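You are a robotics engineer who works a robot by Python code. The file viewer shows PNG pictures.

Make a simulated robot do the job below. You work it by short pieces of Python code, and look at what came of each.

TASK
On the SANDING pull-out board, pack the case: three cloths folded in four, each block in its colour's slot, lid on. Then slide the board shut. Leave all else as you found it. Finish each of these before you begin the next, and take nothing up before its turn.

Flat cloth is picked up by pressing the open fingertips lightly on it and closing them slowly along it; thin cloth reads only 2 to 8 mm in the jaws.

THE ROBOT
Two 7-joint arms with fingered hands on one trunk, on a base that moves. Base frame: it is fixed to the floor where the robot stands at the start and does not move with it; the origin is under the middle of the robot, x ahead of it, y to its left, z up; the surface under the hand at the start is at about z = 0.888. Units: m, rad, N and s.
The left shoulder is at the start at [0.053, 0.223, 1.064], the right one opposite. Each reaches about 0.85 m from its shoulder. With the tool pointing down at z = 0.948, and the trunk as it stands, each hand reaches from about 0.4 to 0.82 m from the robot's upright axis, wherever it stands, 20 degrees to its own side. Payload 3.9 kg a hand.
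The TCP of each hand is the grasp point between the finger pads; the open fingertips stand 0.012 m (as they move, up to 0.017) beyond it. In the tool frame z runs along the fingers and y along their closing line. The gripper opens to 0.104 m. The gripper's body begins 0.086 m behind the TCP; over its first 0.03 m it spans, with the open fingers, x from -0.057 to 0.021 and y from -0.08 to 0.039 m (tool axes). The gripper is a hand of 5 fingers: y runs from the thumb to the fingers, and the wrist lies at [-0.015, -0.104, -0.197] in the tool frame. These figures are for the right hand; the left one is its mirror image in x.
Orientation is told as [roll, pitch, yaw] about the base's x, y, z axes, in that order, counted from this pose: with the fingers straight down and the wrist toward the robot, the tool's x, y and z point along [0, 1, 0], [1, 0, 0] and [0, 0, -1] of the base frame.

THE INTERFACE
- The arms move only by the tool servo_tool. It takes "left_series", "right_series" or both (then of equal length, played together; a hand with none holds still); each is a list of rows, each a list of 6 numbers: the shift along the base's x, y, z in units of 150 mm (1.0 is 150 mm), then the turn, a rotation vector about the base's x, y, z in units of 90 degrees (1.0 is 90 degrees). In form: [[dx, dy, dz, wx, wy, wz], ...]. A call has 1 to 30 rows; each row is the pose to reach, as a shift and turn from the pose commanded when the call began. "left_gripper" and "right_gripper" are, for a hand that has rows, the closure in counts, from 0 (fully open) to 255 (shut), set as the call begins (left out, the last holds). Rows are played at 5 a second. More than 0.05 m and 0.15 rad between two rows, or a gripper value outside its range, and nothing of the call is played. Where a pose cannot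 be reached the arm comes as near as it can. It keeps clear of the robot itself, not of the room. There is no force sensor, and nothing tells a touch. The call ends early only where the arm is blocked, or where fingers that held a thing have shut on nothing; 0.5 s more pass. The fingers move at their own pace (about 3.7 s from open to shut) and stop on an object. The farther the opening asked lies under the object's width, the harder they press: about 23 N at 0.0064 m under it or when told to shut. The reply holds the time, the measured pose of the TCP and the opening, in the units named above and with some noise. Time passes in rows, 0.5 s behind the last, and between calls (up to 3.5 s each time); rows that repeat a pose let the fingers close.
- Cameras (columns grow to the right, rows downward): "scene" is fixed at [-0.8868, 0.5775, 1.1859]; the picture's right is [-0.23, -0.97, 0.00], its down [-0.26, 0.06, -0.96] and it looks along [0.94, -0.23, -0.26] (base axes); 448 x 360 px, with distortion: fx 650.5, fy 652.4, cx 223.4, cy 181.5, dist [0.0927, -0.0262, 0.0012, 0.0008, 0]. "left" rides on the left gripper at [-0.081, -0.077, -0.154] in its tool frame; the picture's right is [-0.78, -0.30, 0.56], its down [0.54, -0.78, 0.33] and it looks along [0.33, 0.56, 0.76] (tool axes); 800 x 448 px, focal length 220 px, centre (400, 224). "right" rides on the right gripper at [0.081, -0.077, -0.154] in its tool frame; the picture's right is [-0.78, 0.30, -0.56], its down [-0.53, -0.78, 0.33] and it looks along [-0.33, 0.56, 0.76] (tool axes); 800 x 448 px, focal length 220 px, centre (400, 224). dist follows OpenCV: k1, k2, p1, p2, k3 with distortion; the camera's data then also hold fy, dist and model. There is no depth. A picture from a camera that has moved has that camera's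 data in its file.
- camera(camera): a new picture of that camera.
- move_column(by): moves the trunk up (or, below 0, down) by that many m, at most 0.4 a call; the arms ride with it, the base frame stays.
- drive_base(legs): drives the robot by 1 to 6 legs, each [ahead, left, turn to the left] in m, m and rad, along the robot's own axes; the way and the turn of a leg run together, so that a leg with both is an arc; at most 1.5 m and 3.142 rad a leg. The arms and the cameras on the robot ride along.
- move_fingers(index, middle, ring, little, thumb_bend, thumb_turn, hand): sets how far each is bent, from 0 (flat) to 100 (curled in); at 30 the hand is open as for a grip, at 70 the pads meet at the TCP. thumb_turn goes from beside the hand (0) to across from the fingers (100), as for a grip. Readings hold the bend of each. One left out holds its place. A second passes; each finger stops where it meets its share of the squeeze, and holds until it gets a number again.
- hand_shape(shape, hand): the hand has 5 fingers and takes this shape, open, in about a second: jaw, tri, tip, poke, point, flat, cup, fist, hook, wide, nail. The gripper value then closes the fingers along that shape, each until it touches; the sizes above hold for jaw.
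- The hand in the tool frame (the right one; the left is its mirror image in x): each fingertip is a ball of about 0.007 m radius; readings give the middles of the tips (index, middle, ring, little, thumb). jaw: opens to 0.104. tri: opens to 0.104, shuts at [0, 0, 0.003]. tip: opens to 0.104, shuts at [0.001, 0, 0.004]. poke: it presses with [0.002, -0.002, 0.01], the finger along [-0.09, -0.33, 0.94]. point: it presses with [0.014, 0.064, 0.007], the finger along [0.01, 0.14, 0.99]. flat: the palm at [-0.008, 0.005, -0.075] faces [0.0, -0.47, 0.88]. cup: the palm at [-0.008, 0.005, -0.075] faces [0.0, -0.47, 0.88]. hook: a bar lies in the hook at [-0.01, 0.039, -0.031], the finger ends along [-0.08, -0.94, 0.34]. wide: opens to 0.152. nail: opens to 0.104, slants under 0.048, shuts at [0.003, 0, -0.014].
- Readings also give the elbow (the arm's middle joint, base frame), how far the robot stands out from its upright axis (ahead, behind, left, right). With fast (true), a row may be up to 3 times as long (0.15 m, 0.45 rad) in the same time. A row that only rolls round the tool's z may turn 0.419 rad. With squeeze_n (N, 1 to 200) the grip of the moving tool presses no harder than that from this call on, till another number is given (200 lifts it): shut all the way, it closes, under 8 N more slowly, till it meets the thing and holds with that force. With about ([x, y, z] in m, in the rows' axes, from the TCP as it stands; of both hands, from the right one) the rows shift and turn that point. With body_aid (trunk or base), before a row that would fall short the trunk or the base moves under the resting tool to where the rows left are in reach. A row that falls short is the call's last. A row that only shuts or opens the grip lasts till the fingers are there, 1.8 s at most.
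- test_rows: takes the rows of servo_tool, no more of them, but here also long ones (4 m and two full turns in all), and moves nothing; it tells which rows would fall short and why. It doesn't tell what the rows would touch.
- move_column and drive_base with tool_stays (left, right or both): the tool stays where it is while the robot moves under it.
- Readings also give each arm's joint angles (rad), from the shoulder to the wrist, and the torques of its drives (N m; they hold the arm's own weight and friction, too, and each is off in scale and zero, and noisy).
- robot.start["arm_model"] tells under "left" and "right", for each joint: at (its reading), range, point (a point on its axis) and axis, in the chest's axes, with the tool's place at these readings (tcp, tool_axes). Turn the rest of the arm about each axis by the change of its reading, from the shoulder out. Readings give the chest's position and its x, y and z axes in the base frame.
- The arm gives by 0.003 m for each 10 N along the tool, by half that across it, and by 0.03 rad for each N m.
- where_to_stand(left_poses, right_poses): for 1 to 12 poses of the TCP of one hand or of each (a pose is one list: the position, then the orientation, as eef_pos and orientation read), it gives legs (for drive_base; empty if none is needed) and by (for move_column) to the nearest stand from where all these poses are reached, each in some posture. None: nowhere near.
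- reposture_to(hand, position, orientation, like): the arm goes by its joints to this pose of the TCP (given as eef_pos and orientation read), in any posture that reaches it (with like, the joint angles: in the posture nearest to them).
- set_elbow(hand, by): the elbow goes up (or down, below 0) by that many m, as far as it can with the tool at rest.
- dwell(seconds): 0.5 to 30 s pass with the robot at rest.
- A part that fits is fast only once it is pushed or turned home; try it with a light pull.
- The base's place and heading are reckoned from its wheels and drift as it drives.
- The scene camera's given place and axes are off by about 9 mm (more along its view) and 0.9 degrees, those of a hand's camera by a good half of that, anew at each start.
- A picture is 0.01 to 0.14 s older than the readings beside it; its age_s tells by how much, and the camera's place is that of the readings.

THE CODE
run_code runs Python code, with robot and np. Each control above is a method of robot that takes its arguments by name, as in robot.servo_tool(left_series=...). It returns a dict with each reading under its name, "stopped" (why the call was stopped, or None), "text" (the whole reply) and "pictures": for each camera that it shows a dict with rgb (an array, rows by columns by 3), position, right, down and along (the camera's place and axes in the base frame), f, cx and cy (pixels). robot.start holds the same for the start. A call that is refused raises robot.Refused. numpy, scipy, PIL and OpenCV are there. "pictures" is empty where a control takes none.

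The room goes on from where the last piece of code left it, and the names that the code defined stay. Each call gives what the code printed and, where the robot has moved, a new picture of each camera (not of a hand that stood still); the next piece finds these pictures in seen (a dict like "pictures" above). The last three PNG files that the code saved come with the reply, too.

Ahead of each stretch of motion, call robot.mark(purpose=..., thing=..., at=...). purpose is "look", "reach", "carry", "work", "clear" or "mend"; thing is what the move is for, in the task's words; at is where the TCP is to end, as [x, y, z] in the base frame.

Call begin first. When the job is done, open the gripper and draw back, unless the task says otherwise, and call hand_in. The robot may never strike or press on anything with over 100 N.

Request:
begin()

```text
The code runs in /workdir/runs/start0.
time_s: 0.0
left_eef_pos: [0.3336, 0.3778, 0.939]
left_orientation: [-0.002, 0.0, 0.0]
left_opening: 0.1037
left_shape: jaw
left_bend: [30.0, 30.0, 30.0, 30.0, 30.0, 97.0]
left_fingertips: [[-0.0058, 0.0583, 0.0031], [0.0109, 0.0587, 0.0046], [0.0284, 0.0597, 0.0002], [0.0429, 0.0573, -0.019], [0.0, -0.0592, 0.0017]]
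left_joint angles: [-0.15, 1.18, 0.881, 2.445, 1.349, -1.679, 0.552]
left_joint torques: [5.89, 9.41, 6.06, -0.44, -0.31, 0.48, -0.02]
left_elbow: [0.032, 0.532, 0.955]
right_eef_pos: [0.468, 0.0929, 0.9116]
right_orientation: [0.0, 0.002, 0.0]
right_opening: 0.1037
right_shape: jaw
right_bend: [30.0, 30.0, 30.0, 30.0, 30.0, 97.0]
right_fingertips: [[0.0058, 0.0582, 0.003], [-0.0115, 0.0592, 0.0037], [-0.028, 0.0597, 0.0005], [-0.0433, 0.0568, -0.019], [0.0004, -0.0591, 0.0019]]
right_joint angles: [1.559, 0.026, -1.269, 1.759, -2.361, 1.894, -1.674]
right_joint torques: [12.17, -0.85, 4.05, 1.49, -0.83, -0.1, -0.15]
right_elbow: [0.377, -0.213, 1.017]
trunk travel left (down, up): [-0.187, 0.204]
robot x, y, heading: [-0.0004, -0.0, 0.002]
stands out: [0.54, 0.42, 0.61, 0.28]
chest position: [0.0142, 0.0024, 1.0696]
chest axes: [[0.9887, -0.0003, -0.1499], [0.0, 1.0, -0.0023], [0.1499, 0.0022, 0.9887]]
at 0 s; pictures: scene, right, left
```

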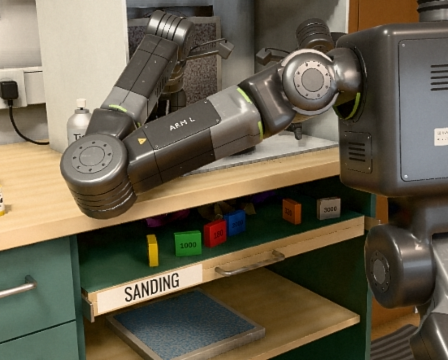

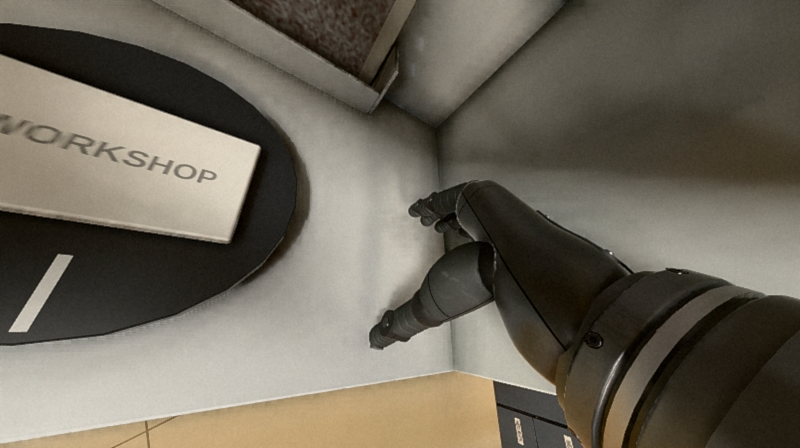

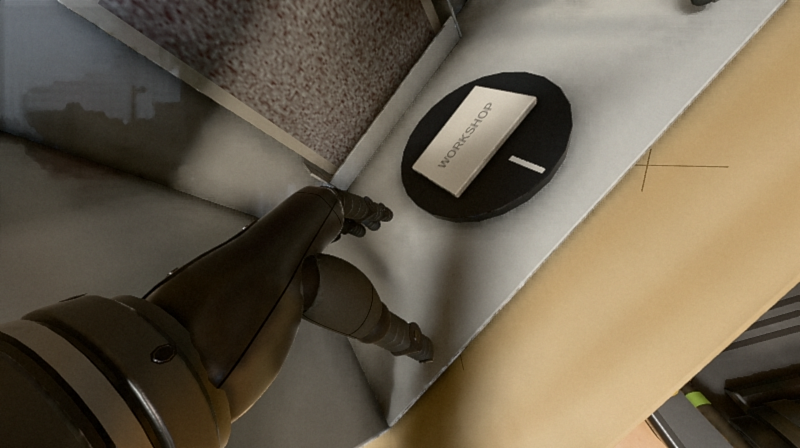

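```python
import numpy as np, cv2, json
from PIL import Image
s=robot.start
print(s.keys())
for k,v in s['pictures'].items():
    print(k,{a:b for a,b in v.items() if a!='rgb'})
print(json.dumps(s['arm_model'],default=str))
im=s['pictures']['scene']['rgb']
Image.fromarray(im).resize((448*3,360*3),Image.LANCZOS).save('s0.png')
Image.fromarray(im[170:330,60:400]).resize((340*4,160*4),Image.LANCZOS).save('s1.png')
print([m for m in dir(robot) if not m.startswith('_')])
```

```text
dict_keys(['stopped', 'text', 'time_s', 'left_eef_pos', 'left_orientation', 'left_opening', 'left_shape', 'left_bend', 'left_fingertips', 'left_joint angles', 'left_joint torques', 'left_elbow', 'right_eef_pos', 'right_orientation', 'right_opening', 'right_shape', 'right_bend', 'right_fingertips', 'right_joint angles', 'right_joint torques', 'right_elbow', 'trunk travel left (down, up)', 'robot x, y, heading', 'stands out', 'chest position', 'chest axes', 'pictures', 'arm_model'])
scene {'position': array([-0.8868,  0.5775,  1.1859]), 'right': array([-0.2347, -0.9721,  0.    ]), 'down': array([-0.2554,  0.0617, -0.9649]), 'along': array([ 0.9379, -0.2264, -0.2628]), 'f': 650.5, 'cx': 223.4, 'cy': 181.5, 'fy': 652.4, 'dist': array([ 0.0927, -0.0262,  0.0012,  0.0008,  0.    ]), 'model': 'radial', 'age_s': 0.068}
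right {'position': array([0.3924, 0.1752, 1.0654]), 'right': array([ 0.2977, -0.7768,  0.555 ]), 'down': array([-0.7781, -0.5342, -0.3303]), 'along': array([ 0.5531, -0.3336, -0.7635]), 'f': 220.5, 'cx': 400.0, 'cy': 224.0, 'age_s': 0.029}
left {'position': array([0.2559, 0.297 , 1.0921]), 'right': array([-0.2976, -0.7766, -0.5553]), 'down': array([-0.7774,  0.5348, -0.3313]), 'along': array([ 0.5542,  0.333 , -0.7628]), 'f': 220.5, 'cx': 400.0, 'cy': 224.0, 'age_s': 0.051}
{"left": {"at": [-0.15045, 1.18002, 0.88157, 2.44538, 1.34914, -1.67866, 0.55065], "range": [[-1.15192, 2.96706], [-0.40143, 2.56563], [-2.56563, 2.56563], [0.03491, 2.51327], [-2.86234, 2.86234], [-2.00713, 2.00713], [-3.00197, 3.00197]], "point": [[0.0389, 0.1511, 0.0009], [0.0389, 0.2206, 0.001], [0.0333, 0.3116, -0.0358], [0.0349, 0.5297, -0.1095], [0.0953, 0.4955, -0.0392], [0.2013, 0.3881, 0.1006], [0.2406, 0.3882, 0.0621]], "axis": [[0.0003, -1.0, -0.0022], [0.9888, 0.0007, -0.149], [0.0571, -0.9254, 0.3747], [0.6756, -0.2405, -0.6969], [-0.5152, 0.5221, -0.6796], [-0.3659, -0.8511, -0.3764], [-0.715, -0.0018, 0.6991]], "slides": [false, false, false, false, false, false, false], "tcp": [0.3342, 0.3736, -0.0787], "tool_axes": [[0.0002, 1.0, 0.0027], [0.9886, -0.0006, 0.1503], [0.1503, 0.0026, -0.9886]]}, "right": {"at": [1.5584, 0.02635, -1.2692, 1.75894, -2.36213, 1.89403, -1.6729], "range": [[-1.15192, 2.96706], [-0.40143, 2.56563], [-2.56563, 2.56563], [0.03491, 2.51327], [-2.86234, 2.86234], [-2.00713, 2.00713], [-3.00197, 3.00197]], "point": [[0.039, -0.1559, 0.0002], [0.0391, -0.2255, 0.0], [0.1373, -0.228, -0.0011], [0.3671, -0.2149, 0.0022], [0.3714, -0.1207, 0.0317], [0.3387, 0.073, 0.0925], [0.378, 0.0732, 0.054]], "axis": [[0.0003, -1.0, -0.0022], [-0.0116, 0.0022, -0.9999], [0.9996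, -0.026, -0.0116], [0.0033, -0.299, 0.9542], [-0.1592, 0.9419, 0.2957], [-0.6963, 0.1052, -0.71], [0.7142, 0.0032, -0.7]], "slides": [false, false, false, false, false, false, false], "tcp": [0.4714, 0.0888, -0.0869], "tool_axes": [[0.0, 1.0, 0.0045], [0.9888, -0.0006, 0.1491], [0.1491, 0.0045, -0.9888]]}}
['Refused', 'start']
at 0 s; pictures: s0.png, s1.png
```

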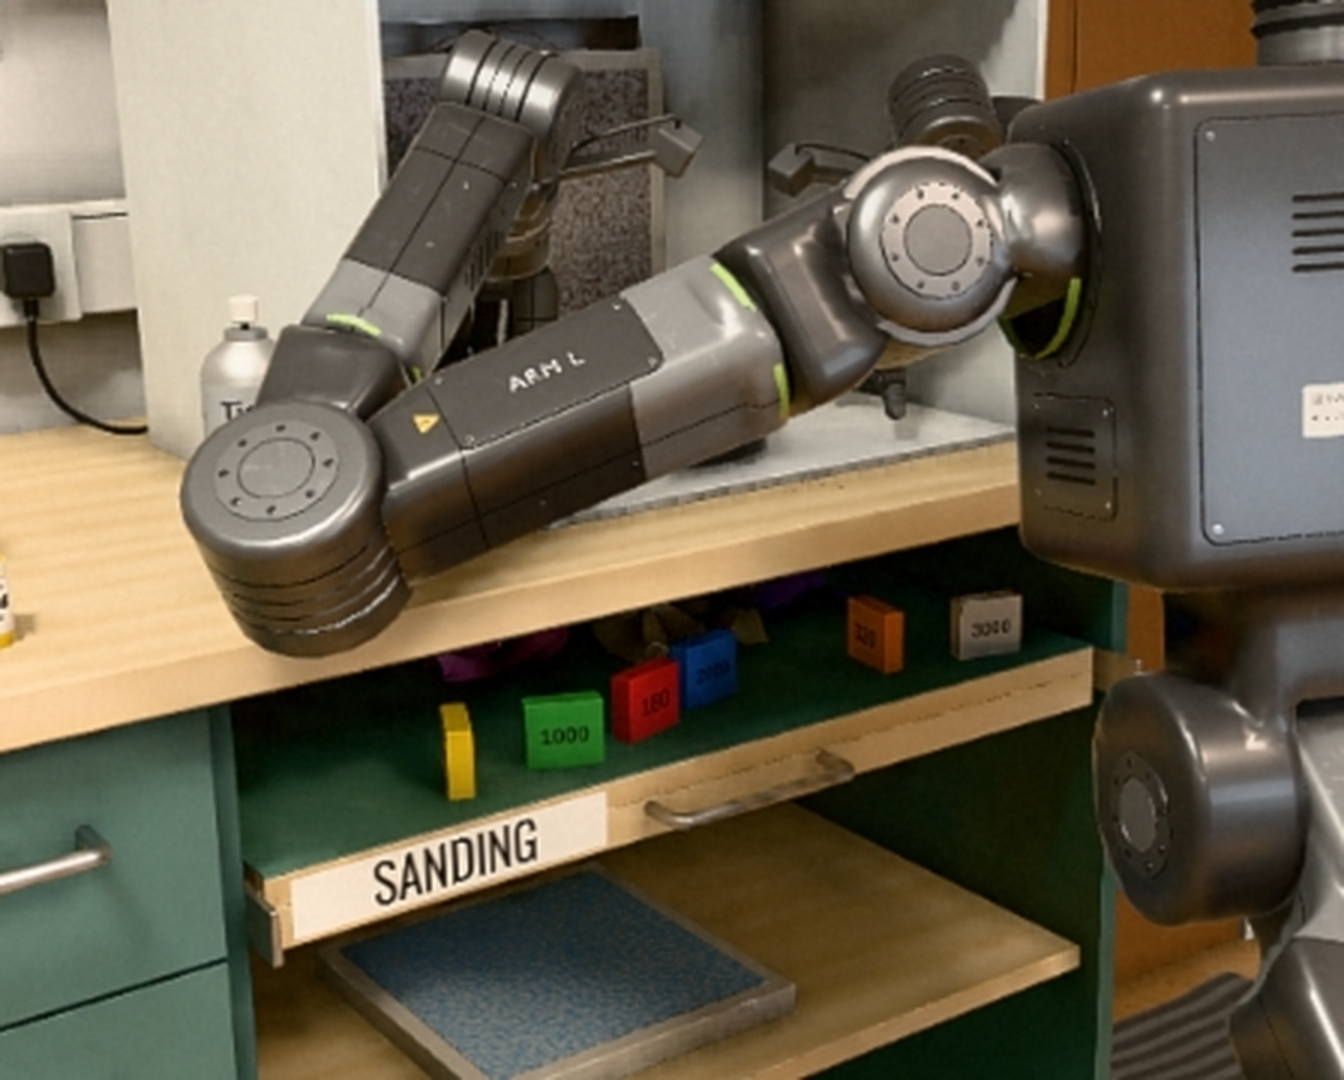

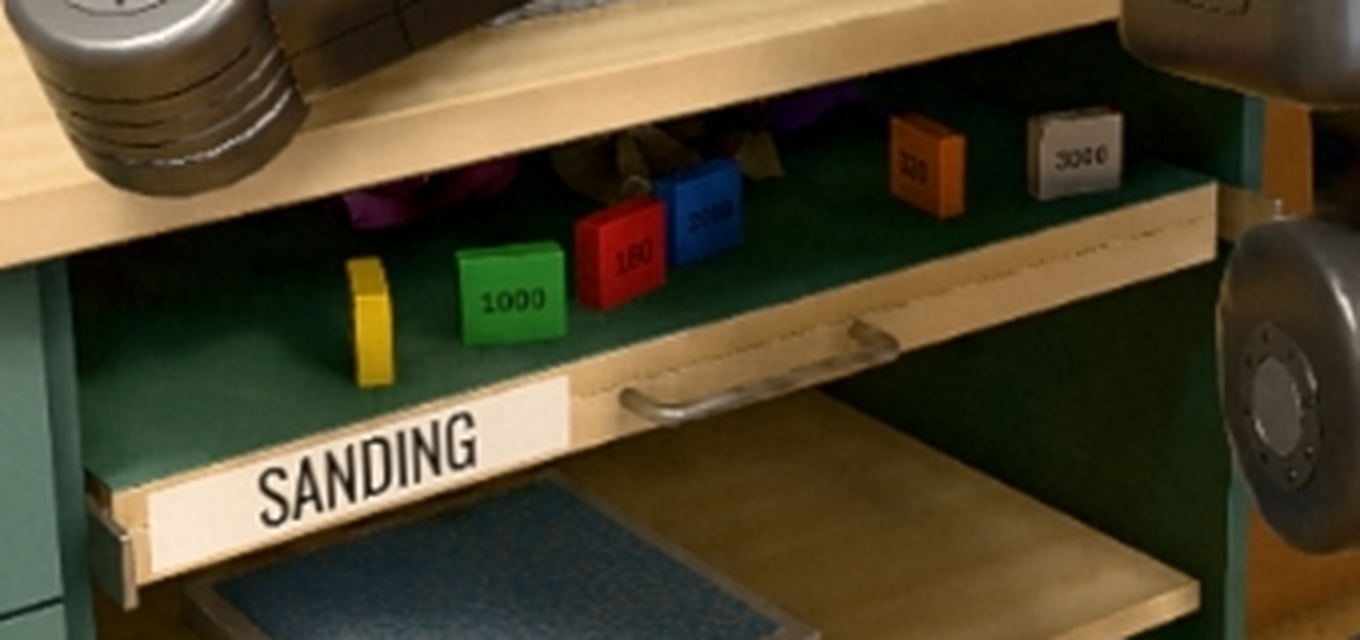

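```python
from scipy.spatial.transform import Rotation as Rot
def ray(p,u,v):
    if 'dist' in p and p.get('dist') is not None:
        K=np.array([[p['f'],0,p['cx']],[0,p.get('fy',p['f']),p['cy']],[0,0,1.]])
        x,y=cv2.undistortPoints(np.array([[[u,v]]],float),K,np.array(p['dist'],float))[0,0]
    else:
        x=(u-p['cx'])/p['f'];y=(v-p['cy'])/p['f']
    d=x*np.array(p['right'])+y*np.array(p['down'])+np.array(p['along'])
    return np.array(p['position'],float),d/np.linalg.norm(d)
def hit(p,u,v,val,ax=2):
    o,d=ray(p,u,v);return o+d*(val-o[ax])/d[ax]
def proj(p,P):
    P=np.atleast_2d(P)-np.array(p['position'])
    c=np.stack([P@np.array(p['right']),P@np.array(p['down']),P@np.array(p['along'])],1)
    if p.get('dist') is not None:
        K=np.array([[p['f'],0,p['cx']],[0,p.get('fy',p['f']),p['cy']],[0,0,1.]])
        return cv2.projectPoints(c,np.zeros(3),np.zeros(3),K,np.array(p['dist'],float))[0][:,0]
    return np.stack([p['cx']+p['f']*c[:,0]/c[:,2],p['cy']+p['f']*c[:,1]/c[:,2]],1)
def tri(obs):
    A=np.zeros((3,3));b=np.zeros(3)
    for p,u,v in obs:
        o,d=ray(p,u,v);M=np.eye(3)-np.outer(d,d);A+=M;b+=M@o
    X=np.linalg.solve(A,b)
    return X,[float(np.linalg.norm(proj(p,X)[0]-[u,v])) for p,u,v in obs]
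np.set_printoptions(precision=4,suppress=True,linewidth=160)
P0=robot.start['pictures']
L=P0['left'];S=P0['scene'];R=P0['right']
for uv in [(800,281),(700,365),(620,430)]: print('top edge',hit(L,*uv,0.885))
for uv in [(780,2),(600,200),(392,428)]: print('booth edge',hit(L,*uv,0.888))
for uv in [(452,372),(200,422),(437,128)]: print('booth edge R',hit(R,*uv,0.888))
for uv in [(0,703/3),(600/3,585/3),(1015/3,483/3)]: print('top edge S',hit(S,*uv,0.885))
for uv in [(555/3,525/3),(1010/3,437/3)]: print('booth edge S',hit(S,*uv,0.888))
for x in [0.2,0.22,0.25,0.28,0.3]:
    print(x,[hit(S,u/3,v/3,x,0) for u,v in [(265,878),(1091,647),(1091,703),(655,811),(825,757),(230,705)]])
```

```text
top edge [0.2351 0.1924 0.885 ]
top edge [0.2143 0.2513 0.885 ]
top edge [0.1962 0.3044 0.885 ]
booth edge [0.3772 0.0697 0.888 ]
booth edge [0.3171 0.2257 0.888 ]
booth edge [0.2259 0.4635 0.888 ]
booth edge R [ 0.4134 -0.0066  0.888 ]
booth edge R [0.3452 0.1629 0.888 ]
booth edge R [0.7097 0.0973 0.888 ]
top edge S [-0.0042  0.674   0.885 ]
top edge S [0.1146 0.3751 0.885 ]
top edge S [0.2837 0.0605 0.885 ]
booth edge S [0.236  0.3779 0.888 ]
booth edge S [0.4062 0.012  0.888 ]
0.2 [array([0.2   , 0.5598, 0.6949]), array([0.2   , 0.0408, 0.7968]), array([0.2   , 0.0386, 0.7591]), array([0.2   , 0.3248, 0.7129]), array([0.2   , 0.2159, 0.7382]), array([0.2   , 0.574 , 0.8032])]
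0.22 [array([0.22  , 0.5595, 0.6859]), array([0.22  , 0.0309, 0.7896]), array([0.22  , 0.0287, 0.7513]), array([0.22  , 0.3201, 0.7042]), array([0.22  , 0.2093, 0.7299]), array([0.22  , 0.5739, 0.7962])]
0.25 [array([0.25  , 0.559 , 0.6723]), array([0.25  , 0.0161, 0.7789]), array([0.25  , 0.0138, 0.7395]), array([0.25  , 0.3132, 0.6911]), array([0.25  , 0.1993, 0.7176]), array([0.25  , 0.5738, 0.7856])]
0.28 [array([0.28  , 0.5585, 0.6588]), array([0.28  , 0.0013, 0.7681]), array([ 0.28  , -0.001 ,  0.7277]), array([0.28  , 0.3062, 0.6781]), array([0.28  , 0.1893, 0.7052]), array([0.28  , 0.5737, 0.7751])]
0.3 [array([0.3   , 0.5582, 0.6497]), array([ 0.3   , -0.0086,  0.761 ]), array([ 0.3   , -0.011 ,  0.7199]), array([0.3   , 0.3015, 0.6694]), array([0.3   , 0.1827, 0.697 ]), array([0.3   , 0.5736, 0.768 ])]
at 0 s; pictures: none, as the robot has not moved
```

```python
def show(r,keys=('stopped','time_s','left_eef_pos','left_orientation','left_opening','right_eef_pos','right_orientation','right_opening','robot x, y, heading')):
    for k in keys:
        if k in r: print(k,':',r[k])
robot.mark(purpose="reach",thing="SANDING pull-out board",at=[-0.03,0.27,0.912])
r=robot.drive_base(legs=[[-0.2,-0.05,0],[-0.226,0.085,0.365]])
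print(r['text'])
```

```text
time_s: 3.4
left_eef_pos: [-0.2468, 0.4651, 0.9391]
left_orientation: [-0.003, 0.0, 0.353]
left_opening: 0.1037
left_shape: jaw
left_bend: [30.0, 30.0, 30.0, 30.0, 30.0, 97.0]
left_fingertips: [[-0.0058, 0.0583, 0.0031], [0.0109, 0.0587, 0.0046], [0.0284, 0.0597, 0.0002], [0.0429, 0.0573, -0.019], [0.0, -0.0592, 0.0017]]
left_joint angles: [-0.15, 1.18, 0.881, 2.443, 1.351, -1.679, 0.55]
left_joint torques: [5.44, 9.73, 5.77, -0.22, -0.35, 0.55, 0.06]
left_elbow: [-0.582, 0.505, 0.955]
right_eef_pos: [-0.0225, 0.2443, 0.912]
right_orientation: [-0.002, 0.002, 0.352]
right_opening: 0.1037
right_shape: jaw
right_bend: [30.0, 30.0, 30.0, 30.0, 30.0, 97.0]
right_fingertips: [[0.0058, 0.0582, 0.003], [-0.0115, 0.0592, 0.0037], [-0.028, 0.0597, 0.0005], [-0.0433, 0.0568, -0.019], [0.0004, -0.0591, 0.0019]]
right_joint angles: [1.559, 0.024, -1.269, 1.758, -2.361, 1.895, -1.674]
right_joint torques: [11.89, -0.06, 4.25, 1.74, -0.86, -0.16, -0.14]
right_elbow: [-0.001, -0.073, 1.017]
trunk travel left (down, up): [-0.187, 0.204]
robot x, y, heading: [-0.4275, -0.0053, 0.353]
stands out: [0.54, 0.42, 0.61, 0.28]
chest position: [-0.4167, 0.0022, 1.0696]
chest axes: [[0.928, 0.3415, -0.1492], [-0.3458, 0.9383, -0.0026], [0.1391, 0.054, 0.9888]]
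at 3 s; pictures: scene, right, left
```

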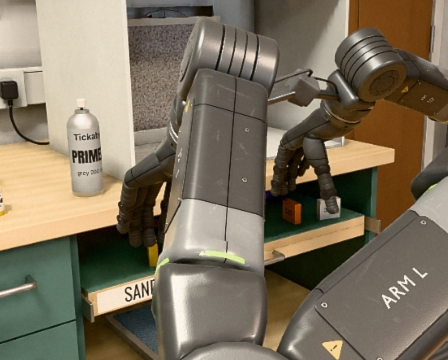

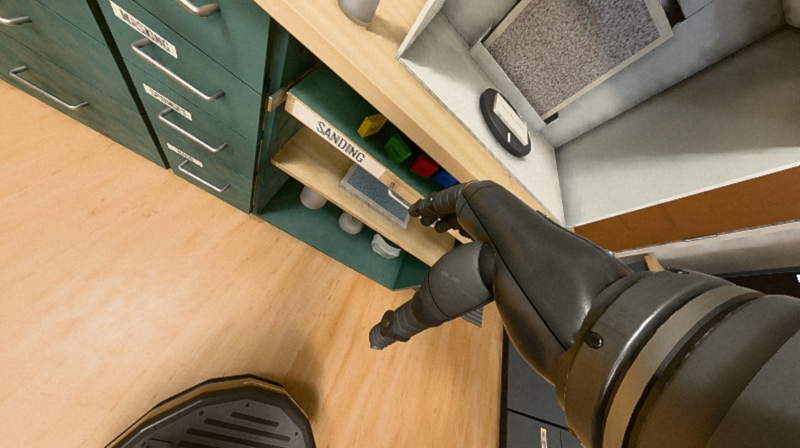

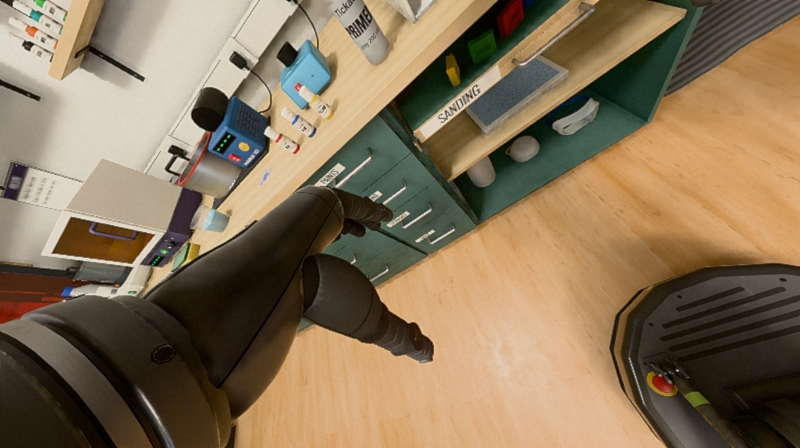

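```python
def crop(p,x0,y0,x1,y1,k,name,gain=1.0,grid=True,gamma=1.0):
    im=p['rgb'] if isinstance(p,dict) else p
    c=im[y0:y1,x0:x1].astype(float)/255
    c=np.clip(c*gain,0,1)**gamma
    c=cv2.resize((c*255).astype(np.uint8),None,fx=k,fy=k,interpolation=cv2.INTER_CUBIC)
    if grid:
        st=10 if (x1-x0)<=130 else (20 if (x1-x0)<=320 else 50)
        for x in range((x0//st+1)*st,x1,st):
            X=int((x-x0+0.5)*k);cv2.line(c,(X,0),(X,8),(255,255,0),1);cv2.putText(c,str(x),(X-12,20),0,0.4,(255,255,0),1)
        for y in range((y0//st+1)*st,y1,st):
            Y=int((y-y0+0.5)*k);cv2.line(c,(0,Y),(8,Y),(255,255,0),1);cv2.putText(c,str(y),(10,Y+4),0,0.4,(255,255,0),1)
    Image.fromarray(c).save(name)
P1=dict(seen)
crop(P1['right'],260,60,480,250,5,'a.png')
crop(P1['left'],400,0,640,160,5,'b.png')
crop(P0['scene'],70,200,380,330,4,'c.png')
```

```text
at 3 s; pictures: a.png, b.png, c.png
```

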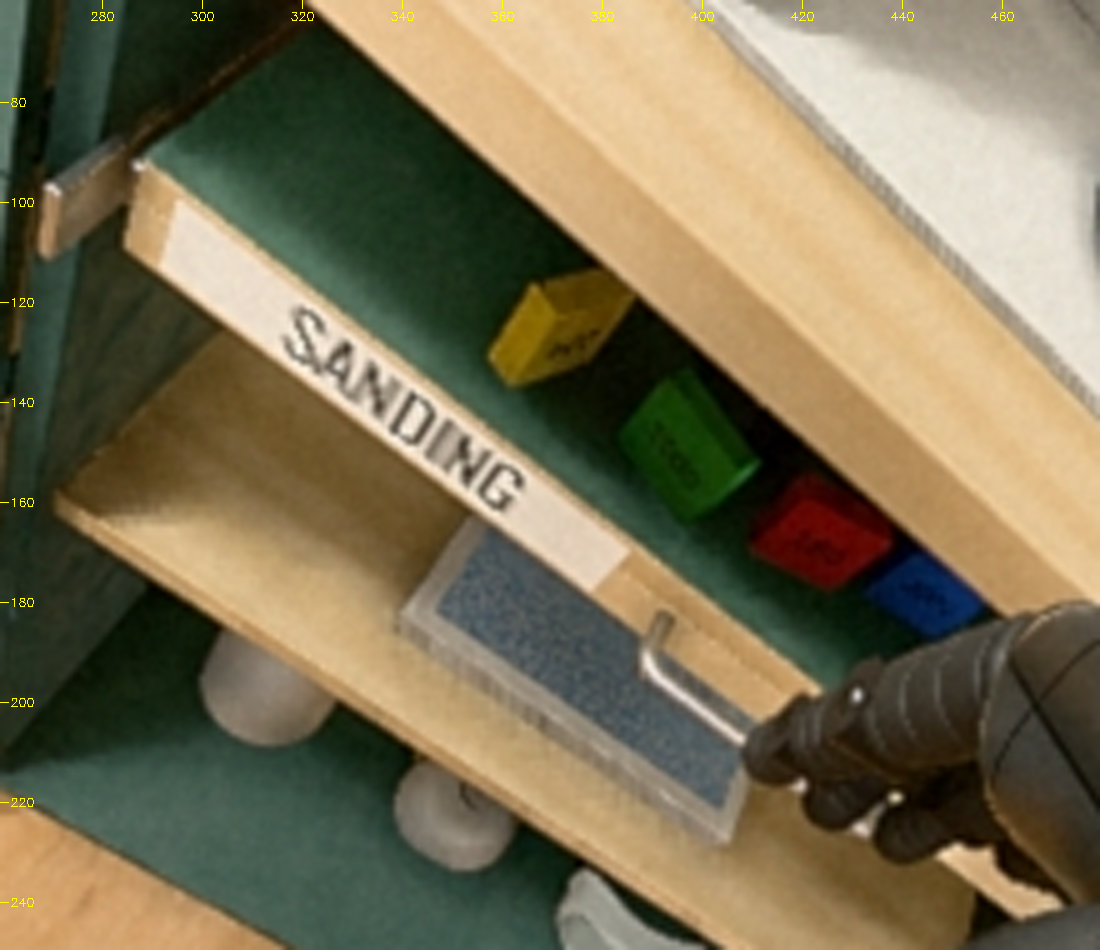

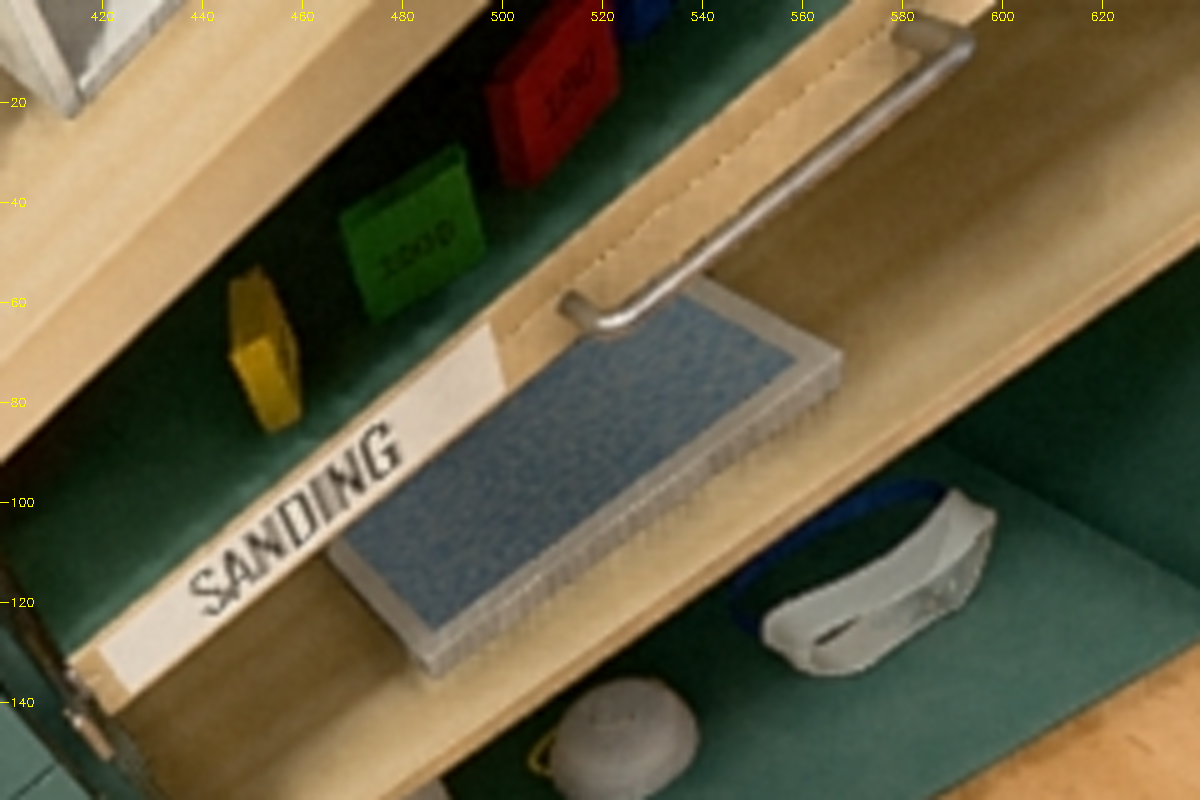

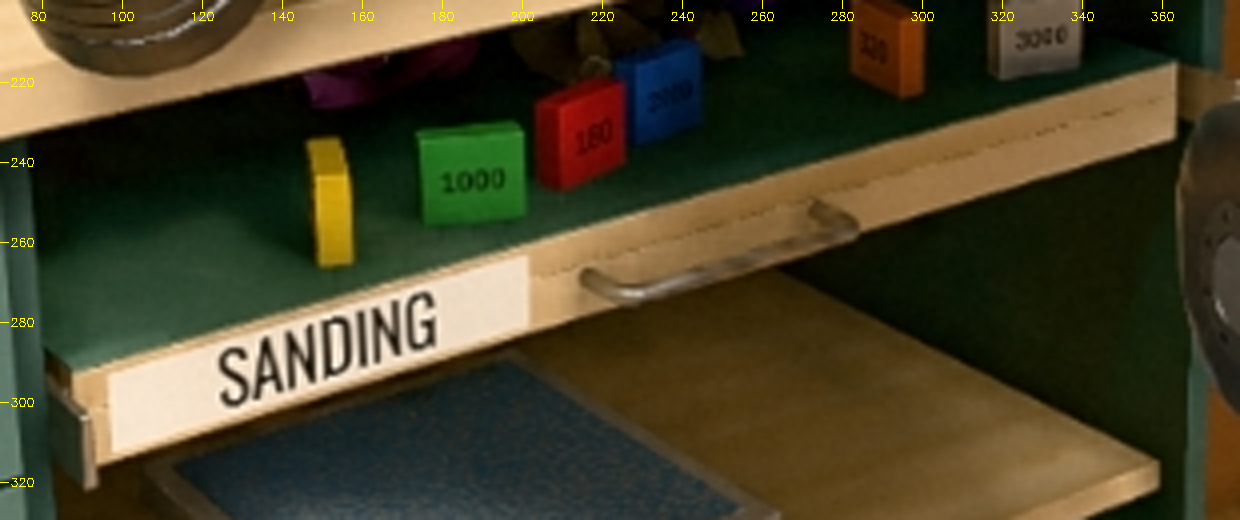

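```python
L=P1['left'];R=P1['right'];S=P0['scene']
pts={
'hl_root':[(R,392.5,183),(L,513,60),(S,216.5,268.5)],
'hl_bend':[(R,389,191.5),(L,521.5,64.5),(S,227,272.7)],
'hr_root':[(L,581,6),(S,274,251.5)],
'hr_bend':[(L,592,8.5),(S,282,256.5)],
'lab_tl':[(R,295,99.5),(L,419.5,129),(S,96.3,293)],
'lab_bl':[(R,291.5,111.5),(L,425.5,138.5),(S,97.3,312.5)],
'lab_tr':[(R,385.5,170),(L,497,64),(S,201.3,263.2)],
'lab_br':[(R,378,177.5),(L,501,77),(S,201.5,281.2)],
'yel_b':[(R,362,137),(L,459.5,83.5),(S,157.5,265.3)],
'yel_t':[(R,371.5,122),(L,453,66),(S,156,242.5)],
'gr_bl':[(R,383,146.5),(L,474,64),(S,175,255.5)],
'gr_br':[(R,397,164),(L,497,49),(S,200.5,253.7)],
'booth':[(R,397,57),(L,413.5,23)],
}
for k,o in pts.items():
    X,e=tri(o);print(k,X,np.round(e,1), tri(o[:2])[0])
```

```text
hl_root [0.2461 0.3166 0.696 ] [0.3 0.8 0.7] [0.2489 0.316  0.693 ]
hl_bend [0.2159 0.3049 0.6992] [1.  1.1 0.4] [0.2242 0.3048 0.6913]
hr_root [0.2669 0.1915 0.7118] [2.8 2. ] [0.2669 0.1915 0.7118]
hr_bend [0.2498 0.1798 0.707 ] [3.5 2.4] [0.2498 0.1798 0.707 ]
lab_tl [0.1624 0.5494 0.7121] [1.4 0.4 1.8] [0.1664 0.5527 0.7095]
lab_bl [0.162  0.5505 0.6768] [2.3 0.9 2.5] [0.1709 0.5574 0.6689]
lab_tr [0.2374 0.3481 0.7133] [0.2 0.6 0.7] [0.2407 0.3479 0.7099]
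lab_br [0.2392 0.3476 0.6763] [0.5 1.  0.6] [0.2393 0.3472 0.6757]
yel_b [0.2369 0.4327 0.7183] [0.7 0.8 0.4] [0.2446 0.4349 0.7118]
yel_t [0.2395 0.4332 0.7628] [1.  0.7 0.2] [0.2353 0.4321 0.7661]
gr_bl [0.2701 0.3931 0.7207] [0.3 0.6 0.4] [0.2716 0.3931 0.7191]
gr_br [0.2733 0.3422 0.7194] [0.8 1.5 0.5] [0.2596 0.3412 0.73  ]
booth [0.2726 0.473  0.868 ] [0.5 0.4] [0.2726 0.473  0.868 ]
at 3 s; pictures: none, as the robot has not moved
```

```python
from scipy.spatial.transform import Slerp
TH=0.356
RB=Rot.from_euler('z',TH).as_matrix()
R0=np.array([[0,1,0],[1,0,0],[0,0,-1.]]).T
def toB(P): return np.asarray(P,float)@RB
def frB(P): return np.asarray(P,float)@RB.T
def ori(roll=0,pitch=0,yaw=0):  # degrees, bench frame -> tool matrix in bench frame
    return Rot.from_euler('xyz',[roll,pitch,yaw],degrees=True).as_matrix()@R0
def eul(M): return Rot.from_matrix(M@R0.T).as_euler('xyz',degrees=True)
last=r
def meas(h,r=None):
    r=r or last
    return toB(r[h+'_eef_pos']), RB.T@Rot.from_euler('xyz',r[h+'_orientation']).as_matrix()@R0
cmd={h:meas(h) for h in('left','right')}
def path(start,wps,v=0.04,wv=0.12,ease=True,n=None):
    # wps: list of (pos,M); returns list of poses, sampled along the polyline
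    P=[start]+[(np.array(p,float),M) for p,M in wps]
    seg=[max(np.linalg.norm(b[0]-a[0])/v,Rot.from_matrix(b[1]@a[1].T).magnitude()/wv,1e-6) for a,b in zip(P,P[1:])]
    T=sum(seg);cum=np.concatenate([[0],np.cumsum(seg)])
    if n is None: n=max(1,int(np.ceil(T+(1.0 if ease and T>1.5 else 0))))
    if ease and n>2:
        sp=np.ones(n);sp[0]=0.55;sp[-1]=0.45
        ss=np.cumsum(sp)/sp.sum()*T
    else: ss=np.arange(1,n+1)/n*T
    out=[]
    for s_ in ss:
        i=min(np.searchsorted(cum,s_-1e-9)-1,len(seg)-1);i=max(i,0);t=min(1,(s_-cum[i])/seg[i])
        a,b=P[i],P[i+1]
        dv=Rot.from_matrix(b[1]@a[1].T).as_rotvec()
        out.append((a[0]+t*(b[0]-a[0]),Rot.from_rotvec(dv*t).as_matrix()@a[1]))
    return out
def rows(h,poses,start=None):
    p0,M0=start or cmd[h]
    return [list(map(float,np.concatenate([frB(p-p0)/0.15,frB(Rot.from_matrix(M@M0.T).as_rotvec())/(np.pi/2)]))) for p,M in poses]
def rep(r=None,hs=('left','right')):
    r=r or last
    print('t',r['time_s'],'stopped:',r['stopped'])
    for h in hs:
        p,M=meas(h,r);print(' ',h,p,eul(M).round(1),'open',r[h+'_opening'],'err',((p-cmd[h][0])*1000).round(1),'elbow',toB(r[h+'_elbow']).round(3),'\n     q',r[h+'_joint angles'],'tq',r[h+'_joint torques'])
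def play(left=None,right=None,lg=None,rg=None,quiet=False,**kw):
    global last
    d={'left':left,'right':right};d={h:list(x) for h,x in d.items() if x}
    n=max(len(x) for x in d.values())
    for h in d: d[h]+= [d[h][-1]]*(n-len(d[h]))
    for i in range(0,n,30):
        a=dict(kw)
        for h in d: a[h+'_series']=rows(h,d[h][i:i+30])
        if i==0:
            if lg is not None:a['left_gripper']=int(lg)
            if rg is not None:a['right_gripper']=int(rg)
        r=robot.servo_tool(**a);last=r
        for h in d: cmd[h]=d[h][i:i+30][-1]
        extra=[l for l in r['text'].split('\n') if not any(l.startswith(k) for k in('time_s','left_','right_','trunk','robot x','stands out','chest'))]
        if extra: print('TEXT:',extra)
        if r['stopped']:
            print('STOPPED',r['stopped'])
            for h in d: cmd[h]=meas(h)
            break
    if not quiet: rep(r,list(d))
    return r
def go(h,wps,g=None,v=0.04,wv=0.12,ease=True,n=None,hold=0,**kw):
    ps=path(cmd[h],wps,v,wv,ease,n);ps+=[ps[-1]]*hold
    return play(**{h:ps,('lg' if h=='left' else 'rg'):g},**kw)
def test(h,wps):
    r=robot.test_rows(**{h+'_series':rows(h,[(np.array(p,float),M) for p,M in wps])});print(r['text']);return r
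def mark(purpose,thing,at): robot.mark(purpose=purpose,thing=thing,at=[float(x) for x in frB(at)])
def G(op): return int(round(np.clip(255*(1-op/0.104),0,255)))
def hitB(p,u,v,val,ax=2):
    o,d=ray(p,u,v);o=toB(o);d=toB(d);return o+d*(val-o[ax])/d[ax]
def projB(p,P): return proj(p,frB(P))
def triB(obs):
    X,e=tri(obs);return toB(X),np.round(e,1)
for k,o in pts.items(): print(k,triB(o)[0],triB(o[:2])[0])
rep()
for pt in (-65,-50):
    M=ori(0,pt,0)
    test('right',[([0.24,0.15,0.73],M),([0.315,0.15,0.696],M),([0.2,0.15,0.696],M),([0.1,0.15,0.696],M),([0.0,0.15,0.696],M),([-0.05,0.15,0.696],M),([-0.1,0.15,0.696],M),([-0.15,0.15,0.696],M)])
```

```text
hl_root [0.341 0.211 0.696] [0.3435 0.2095 0.693 ]
hl_bend [0.3086 0.2106 0.6992] [0.3164 0.2076 0.6913]
hr_root [0.3169 0.0865 0.7118] [0.3169 0.0865 0.7118]
hr_bend [0.2968 0.0815 0.707 ] [0.2968 0.0815 0.707 ]
lab_tl [0.3437 0.4584 0.7121] [0.3486 0.46   0.7095]
lab_bl [0.3437 0.4596 0.6768] [0.3544 0.4629 0.6689]
lab_tr [0.3439 0.2435 0.7133] [0.3468 0.2422 0.7099]
lab_br [0.3454 0.2425 0.6763] [0.3453 0.242  0.6757]
yel_b [0.3729 0.3229 0.7183] [0.3808 0.3224 0.7118]
yel_t [0.3755 0.3226 0.7628] [0.3711 0.323  0.7661]
gr_bl [0.3902 0.2744 0.7207] [0.3916 0.2738 0.7191]
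gr_br [0.3755 0.2255 0.7194] [0.3623 0.2293 0.73  ]
booth [0.4203 0.3483 0.868 ] [0.4203 0.3483 0.868 ]
t 3.4 stopped: None
  left [-0.0692  0.522   0.9391] [-0.2  0.  -0.2] open 0.1037 err [0. 0. 0.] elbow [-0.37   0.676  0.955] 
     q [-0.15, 1.18, 0.881, 2.443, 1.351, -1.679, 0.55] tq [5.44, 9.73, 5.77, -0.22, -0.35, 0.55, 0.06]
  right [0.0641 0.2368 0.912 ] [-0.1  0.1 -0.2] open 0.1037 err [0. 0. 0.] elbow [-0.026 -0.068  1.017] 
     q [1.559, 0.024, -1.269, 1.758, -2.361, 1.895, -1.674] tq [11.89, -0.06, 4.25, 1.74, -0.86, -0.16, -0.14]
right hand would fall short: row 1, 2, 3, 4, 5, 6, 7, 8 (row 1: joint 3, 5 at its end (1 is at the shoulder); short by 0.072 m and 0.297 rad; the last pose is in reach with the trunk moved by 0.05 m; with body_aid the robot looks for a place from which the rows are in reach)
right fingertips at the last pose, as now bent (base frame): [[-0.169, 0.102, 0.748], [-0.162, 0.087, 0.749], [-0.16, 0.07, 0.75], [-0.171, 0.049, 0.756], [-0.214, 0.079, 0.642]]
right hand would fall short: row 1, 2, 3, 4, 5, 6, 7, 8 (row 1: joint 3, 5 at its end (1 is at the shoulder); short by 0.039 m and 0.122 rad; the last pose is in reach with the trunk moved by 0.1 m; with body_aid the robot looks for a place from which the rows are in reach)
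right fingertips at the last pose, as now bent (base frame): [[-0.158, 0.107, 0.739], [-0.15, 0.091, 0.739], [-0.147, 0.074, 0.742], [-0.157, 0.055, 0.753], [-0.227, 0.074, 0.65]]
at 3 s; pictures: scene
```

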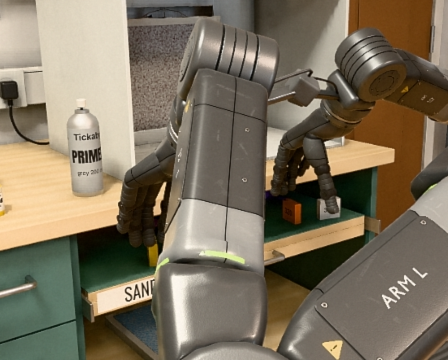

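```python
from scipy.optimize import least_squares
AM=robot.start['arm_model']
def fk_chest(h,q,full=False):
    m=AM[h];Rm=np.eye(3);t=np.zeros(3);P=[];A=[]
    for i in range(7):
        p=np.array(m['point'][i]);a=np.array(m['axis'][i]);a=a/np.linalg.norm(a)
        P.append(Rm@p+t);A.append(Rm@a)
        Ri=Rot.from_rotvec(a*(q[i]-m['at'][i])).as_matrix()
        t=Rm@(p-Ri@p)+t;Rm=Rm@Ri
    tcp=Rm@np.array(m['tcp'])+t;M=Rm@np.array(m['tool_axes']).T
    return (tcp,M,np.array(P),np.array(A)) if full else (tcp,M)
def chest(r=None,d=(0,0,0)):
    r=r or last
    return toB(r['chest position'])+np.array(d),RB.T@np.array(r['chest axes']).T
def fk(h,q,ch=None):
    c,C=ch or chest();p,M,P,A=fk_chest(h,q,True)
    return c+C@p,C@M,c+P@C.T,A@C.T
def ik(h,p,M,q0,ch=None,reg=0.02,iters=60,qn=None):
    lo,hi=np.array(AM[h]['range']).T;q=np.clip(np.array(q0,float),lo+.03,hi-.03);ch=ch or chest()
    for it in range(iters):
        pp,MM,P,A=fk(h,q,ch)
        e=np.concatenate([np.array(p)-pp,0.3*Rot.from_matrix(M@MM.T).as_rotvec()])
        if np.linalg.norm(e)<2e-4: break
        J=np.vstack([np.cross(A,pp-P).T,0.3*A.T])
        W=np.ones(7)
        for k in range(2):
            Jw=J*W;dq=W*(Jw.T@np.linalg.solve(Jw@Jw.T+1e-4*np.eye(6),e))
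            bad=((q+dq>hi-.03)&(dq>0))|((q+dq<lo+.03)&(dq<0))
            if not bad.any():break
            W[bad]=0.05
        dq*=min(1,0.4/max(1e-9,np.abs(dq).max()))
        q=np.clip(q+dq,lo+.03,hi-.03)
    return q,np.linalg.norm(e)
def allik(h,p,M,ch=None,n=60,seed=0):
    rng=np.random.default_rng(seed);lo,hi=np.array(AM[h]['range']).T;out=[]
    for i in range(n):
        q,e=ik(h,p,M,rng.uniform(lo,hi),ch)
        if e<1e-3: out.append((min((q-lo).min(),(hi-q).min()),q,fk(h,q,ch)[2][3]))
    return sorted(out,key=lambda x:-x[0])
for h in('left','right'):
    p,M,P,A=fk(h,last[h+'_joint angles']);print(p,eul(M),P)
print(chest())
for u in (0.315,0.1,-0.08):
  for pt in (-60,):
    print(u,pt)
    for m,q,el in allik('right',[u,0.15,0.696],ori(0,pt,0),n=40)[:8]: print('  ',round(m,2),q.round(2),el.round(2))
for p in ([0.1,0.15,0.72],[0.2,0.0,0.72],[0.0,0.0,0.72]):
    print(p)
    for m,q,el in allik('right',p,ori(0,0,0),n=40)[:8]: print('  ',round(m,2),q.round(2),el.round(2))
```

```text
[-0.07    0.5198  0.9408] [-0.1154  0.0449 -0.1943] [[-0.3508  0.2983  1.0643]
 [-0.3505  0.3678  1.0642]
 [-0.3613  0.4587  1.0284]
 [-0.37    0.6766  0.9547]
 [-0.2998  0.6426  1.0153]
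 [-0.1742  0.5355  1.1381]
 [-0.1412  0.5353  1.0941]]
[0.063  0.235  0.9133] [ 0.0428  0.0533 -0.0877] [[-0.3517 -0.0087  1.0644]
 [-0.3518 -0.0783  1.0644]
 [-0.2548 -0.0809  1.0487]
 [-0.0271 -0.0681  1.0178]
 [-0.0183  0.0262  1.0461]
 [-0.0413  0.2201  1.1107]
 [-0.0082  0.2201  1.0667]]
(array([-0.3898,  0.1473,  1.0696]), array([[ 0.9888,  0.0029,  0.1492],
       [-0.0033,  1.    ,  0.0021],
       [-0.1492, -0.0026,  0.9888]]))
0.315 -60
   0.35 [ 1.06 -0.05 -1.63  0.65 -0.97 -1.02  2.3 ] [-0.1  -0.04  0.86]
   0.35 [ 1.07 -0.05 -1.67  0.65  2.21  1.04 -0.84] [-0.09 -0.04  0.87]
   0.35 [ 0.97 -0.05 -1.38  0.65  1.95  0.95 -0.9 ] [-0.11 -0.04  0.85]
   0.33 [ 1.16 -0.07 -1.96  0.65 -0.68 -1.11  2.39] [-0.08 -0.04  0.89]
   0.33 [ 0.91 -0.07 -1.17  0.65  1.76  0.88 -0.92] [-0.12 -0.04  0.83]
   0.32 [ 0.9  -0.08 -1.15  0.65  1.73  0.87 -0.92] [-0.12 -0.04  0.83]
   0.32 [ 0.89 -0.08 -1.1   0.65 -1.45 -0.85  2.22] [-0.13 -0.03  0.83]
   0.31 [ 0.88 -0.09 -1.08  0.65  1.66  0.84 -0.93] [-0.13 -0.03  0.83]
0.1 -60
   0.67 [ 0.6   0.27 -1.42  1.56 -1.25 -1.34  1.79] [-0.21 -0.15  0.78]
   0.66 [ 0.57  0.26 -1.38  1.56  1.86  1.3  -1.36] [-0.22 -0.14  0.77]
   0.66 [ 0.57  0.26 -1.38  1.56 -1.28 -1.3   1.78] [-0.22 -0.14  0.77]
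   0.66 [ 0.55  0.26 -1.36  1.56  1.85  1.29 -1.37] [-0.22 -0.14  0.77]
   0.63 [ 0.64  0.27 -1.47  1.56 -1.21 -1.37  1.81] [-0.2  -0.15  0.78]
   0.63 [ 0.45  0.23 -1.22  1.56 -1.39 -1.18  1.75] [-0.25 -0.14  0.76]
   0.63 [ 0.64  0.27 -1.48  1.56  1.93  1.38 -1.34] [-0.2  -0.15  0.78]
   0.52 [ 0.25  0.12 -0.93  1.56  1.53  0.93 -1.41] [-0.31 -0.1   0.74]
-0.08 -60
   0.69 [ 0.03  0.29 -1.28  1.81 -1.75 -1.31  1.68] [-0.38 -0.15  0.75]
   0.66 [-0.06  0.26 -1.18  1.81 -1.83 -1.21  1.7 ] [-0.41 -0.14  0.75]
   0.57 [-0.24  0.17 -0.97  1.81 -2.02 -1.01  1.79] [-0.46 -0.12  0.76]
   0.56 [ 0.16  0.32 -1.44  1.81  1.5   1.45 -1.48] [-0.34 -0.16  0.75]
   0.53 [-0.28  0.13 -0.92  1.81 -2.08 -0.96  1.82] [-0.48 -0.11  0.76]
   0.5 [-0.32  0.1  -0.87  1.81 -2.14 -0.91  1.85] [-0.49 -0.1   0.77]
   0.5 [ 0.23  0.32 -1.51  1.81  1.54  1.51 -1.48] [-0.33 -0.16  0.75]
   0.44 [-0.39  0.04 -0.78  1.81  0.88  0.83 -1.21] [-0.51 -0.08  0.78]
[0.1, 0.15, 0.72]
   0.68 [ 1.54  0.29 -1.84  1.76  0.67 -1.32  1.7 ] [-0.04 -0.15  1.  ]
   0.63 [ 1.46  0.31 -1.73  1.76  0.62 -1.38  1.62] [-0.05 -0.16  0.98]
   0.54 [ 1.29  0.32 -1.54  1.76  0.51 -1.47  1.48] [-0.06 -0.16  0.93]
   0.53 [ 1.28  0.32 -1.52  1.76  0.5  -1.48  1.47] [-0.06 -0.16  0.93]
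   0.44 [ 1.07  0.28 -1.28  1.76  0.35 -1.57  1.27] [-0.09 -0.15  0.88]
   0.4 [ 0.93  0.23 -1.11  1.76  0.22 -1.61  1.12] [-0.12 -0.14  0.84]
   0.37 [ 1.84  0.15 -2.2   1.76 -2.3   1.08 -1.17] [-0.03 -0.11  1.09]
   0.34 [ 1.46  0.31 -1.73  1.76 -2.53  1.38 -1.52] [-0.05 -0.16  0.98]
[0.2, 0.0, 0.72]
   0.89 [ 1.32  0.6  -1.45  1.57  0.67 -1.12  1.12] [-0.09 -0.25  0.96]
   0.77 [ 1.1   0.55 -1.12  1.57  0.54 -1.24  0.94] [-0.11 -0.24  0.9 ]
   0.55 [ 1.7   0.55 -2.02  1.57  0.83 -0.88  1.43] [-0.06 -0.24  1.05]
   0.49 [ 1.74  0.54 -2.07  1.57  0.84 -0.85  1.46] [-0.06 -0.23  1.06]
   0.46 [ 1.48  0.61 -1.68  1.57 -2.4   1.03 -1.9 ] [-0.08 -0.25  0.99]
   0.45 [ 1.77  0.52 -2.12  1.57  0.86 -0.83  1.48] [-0.06 -0.23  1.07]
   0.43 [ 1.77  0.52 -2.13  1.57  0.86 -0.82  1.49] [-0.06 -0.23  1.07]
   0.4 [ 1.35  0.61 -1.49  1.57 -2.46  1.11 -2.  ] [-0.09 -0.25  0.96]
[0.0, 0.0, 0.72]
   0.21 [ 0.09 -0.18 -0.15  2.3  -0.23 -1.61 -0.01] [-0.35 -0.02  0.74]
   0.21 [ 0.39  0.54 -0.66  2.3   0.13 -1.65  0.82] [-0.27 -0.24  0.79]
   0.21 [ 0.91  0.82 -1.26  2.3   0.33 -1.53  1.33] [-0.19 -0.31  0.9 ]
   0.21 [ 1.25  0.85 -1.65  2.3   0.4  -1.44  1.57] [-0.15 -0.31  0.96]
   0.21 [ 0.84  0.81 -1.19  2.3   0.32 -1.54  1.29] [-0.19 -0.3   0.88]
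   0.21 [ 1.69  0.75 -2.14  2.3   0.46 -1.29  1.89] [-0.1  -0.29  1.05]
   0.21 [ 1.75  0.71 -2.21  2.3   0.47 -1.26  1.94] [-0.09 -0.28  1.06]
   0.19 [ 1.81  0.68 -2.28  2.3  -2.67  1.23 -1.14] [-0.09 -0.27  1.08]
at 3 s; pictures: none, as the robot has not moved
```

```python
def simjoint(h,q1,n=10,q0=None):
    q0=np.array(q0 if q0 is not None else last[h+'_joint angles'])
    for t in np.linspace(0,1,n+1):
        p,M,P,A=fk(h,q0+t*(q1-q0));print(round(t,1),p.round(3),'z',M[:,2].round(2),'wrist',P[5].round(2),'elb',P[3].round(2))
for tgt in ([0.2,0.15,0.74],[0.12,0.15,0.74]):
    q,e=ik('right',tgt,ori(0,-60,0),[0.8,0.2,-1.5,1.3,-1.1,-1.2,2.0]);print(q,e);simjoint('right',q)
L=P1['left'];R=P1['right']
print([hitB(R,u,v,0.885) for u,v in [(341,60),(479,178)]],[hitB(L,u,v,0.885) for u,v in [(400,69),(472,2)]])
```

```text
[ 0.8584  0.2326 -1.4341  1.4229 -1.0187 -1.2456  1.8196] 5.523928818397325e-05
0.0 [0.063 0.235 0.913] z [-0.  0. -1.] wrist [-0.04  0.22  1.11] elb [-0.03 -0.07  1.02]
0.1 [0.043 0.301 0.885] z [-0.19  0.41 -0.89] wrist [-0.02  0.22  1.08] elb [-0.03 -0.07  0.99]
0.2 [0.023 0.356 0.881] z [-0.3   0.75 -0.58] wrist [-0.01  0.21  1.05] elb [-0.04 -0.08  0.97]
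0.3 [0.015 0.395 0.896] z [-0.25  0.95 -0.17] wrist [0.   0.2  1.01] elb [-0.04 -0.09  0.95]
0.4 [0.029 0.412 0.917] z [-0.02  0.98  0.2 ] wrist [0.01 0.2  0.98] elb [-0.05 -0.1   0.93]
0.5 [0.061 0.408 0.929] z [0.34 0.85 0.4 ] wrist [0.01 0.19 0.94] elb [-0.06 -0.1   0.91]
0.6 [0.104 0.384 0.924] z [0.68 0.63 0.37] wrist [0.01 0.18 0.9 ] elb [-0.08 -0.11  0.89]
0.7 [0.148 0.344 0.898] z [0.91 0.39 0.17] wrist [0.01 0.17 0.86] elb [-0.09 -0.12  0.87]
0.8 [0.183 0.29  0.855] z [ 0.97  0.2  -0.1 ] wrist [0.   0.16 0.82] elb [-0.11 -0.12  0.85]
0.9 [0.202 0.225 0.8  ] z [ 0.94  0.08 -0.35] wrist [-0.01  0.15  0.79] elb [-0.12 -0.13  0.84]
1.0 [0.2  0.15 0.74] z [ 0.87  0.   -0.5 ] wrist [-0.02  0.14  0.75] elb [-0.14 -0.14  0.82]
[ 0.7481  0.296  -1.4881  1.6583 -1.0908 -1.3995  1.7195] 9.849108276913372e-07
0.0 [0.063 0.235 0.913] z [-0.  0. -1.] wrist [-0.04  0.22  1.11] elb [-0.03 -0.07  1.02]
0.1 [0.036 0.303 0.882] z [-0.19  0.41 -0.89] wrist [-0.03  0.21  1.08] elb [-0.03 -0.08  0.99]
0.2 [0.006 0.359 0.878] z [-0.34  0.75 -0.57] wrist [-0.02  0.21  1.04] elb [-0.04 -0.09  0.97]
0.3 [-0.013  0.396  0.895] z [-0.31  0.94 -0.13] wrist [-0.02  0.2   1.  ] elb [-0.05 -0.09  0.94]
0.4 [-0.01   0.411  0.919] z [-0.09  0.96  0.27] wrist [-0.02  0.19  0.97] elb [-0.06 -0.1   0.92]
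0.5 [0.014 0.405 0.936] z [0.26 0.83 0.49] wrist [-0.02  0.18  0.93] elb [-0.07 -0.11  0.89]
0.6 [0.051 0.38  0.933] z [0.63 0.62 0.47] wrist [-0.03  0.18  0.89] elb [-0.09 -0.12  0.87]
0.7 [0.089 0.339 0.908] z [0.88 0.39 0.26] wrist [-0.04  0.17  0.85] elb [-0.11 -0.13  0.85]
0.8 [0.119 0.286 0.862] z [ 0.98  0.21 -0.04] wrist [-0.06  0.16  0.82] elb [-0.13 -0.14  0.83]
0.9 [0.131 0.222 0.804] z [ 0.95  0.08 -0.31] wrist [-0.08  0.15  0.78] elb [-0.15 -0.15  0.82]
1.0 [0.12 0.15 0.74] z [ 0.87 -0.   -0.5 ] wrist [-0.1   0.14  0.75] elb [-0.17 -0.16  0.8 ]
[array([0.2748, 0.3917, 0.885 ]), array([0.2889, 0.1351, 0.885 ])] [array([0.2842, 0.4238, 0.885 ]), array([0.2747, 0.2844, 0.885 ])]
at 3 s; pictures: none, as the robot has not moved
```

```python
def repost(h,p,M,like):
    global last
    e=Rot.from_matrix(RB@M@R0.T).as_euler('xyz')
    r=robot.reposture_to(hand=h,position=[float(x) for x in frB(p)],orientation=[float(x) for x in e],like=[float(x) for x in like])
    last=r;cmd[h]=meas(h);rep(r,[h]);return r
tgt=[0.15,0.15,0.75];M=ori(0,-65,0)
q,e=ik('right',tgt,M,[0.8,0.25,-1.5,1.5,-1.1,-1.3,1.9]);print(q,e)
mark('reach','handle of the SANDING board',[0.315,0.15,0.696])
try:
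    r=repost('right',tgt,M,q)
except robot.Refused as ex: print('refused',ex)
```

```text
[ 0.804   0.2712 -1.5011  1.5473 -1.1398 -1.3793  1.8099] 6.816886094184328e-06
t 8.6 stopped: None
  right [0.15   0.1507 0.7495] [ -0.1 -65.2  -0. ] open 0.1037 err [0. 0. 0.] elbow [-0.159 -0.148  0.806] 
     q [0.784, 0.271, -1.477, 1.552, -1.162, -1.365, 1.801] tq [9.0, -1.93, 2.96, 5.38, -1.24, -0.31, -0.17]
at 9 s; pictures: scene, right
```

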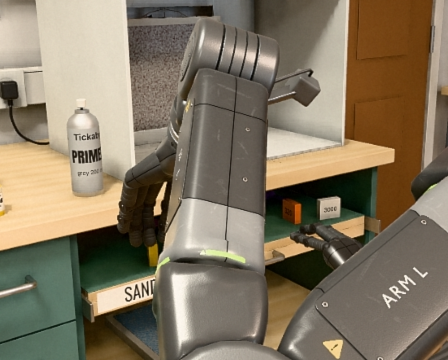

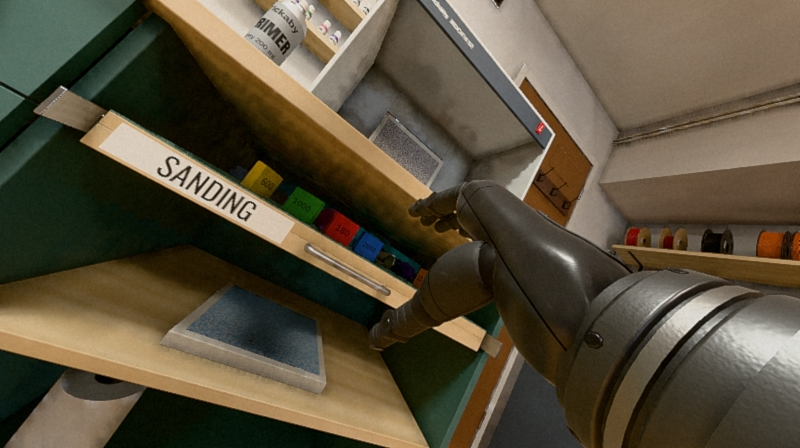

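```python
P2=dict(seen)
crop(P2['right'],270,200,420,320,8,'a.png')
crop(P2['right'],20,70,200,200,6,'b.png')
crop(P2['right'],200,140,520,370,4,'c.png',gamma=0.6)
```

```text
at 9 s; pictures: a.png, b.png, c.png
```

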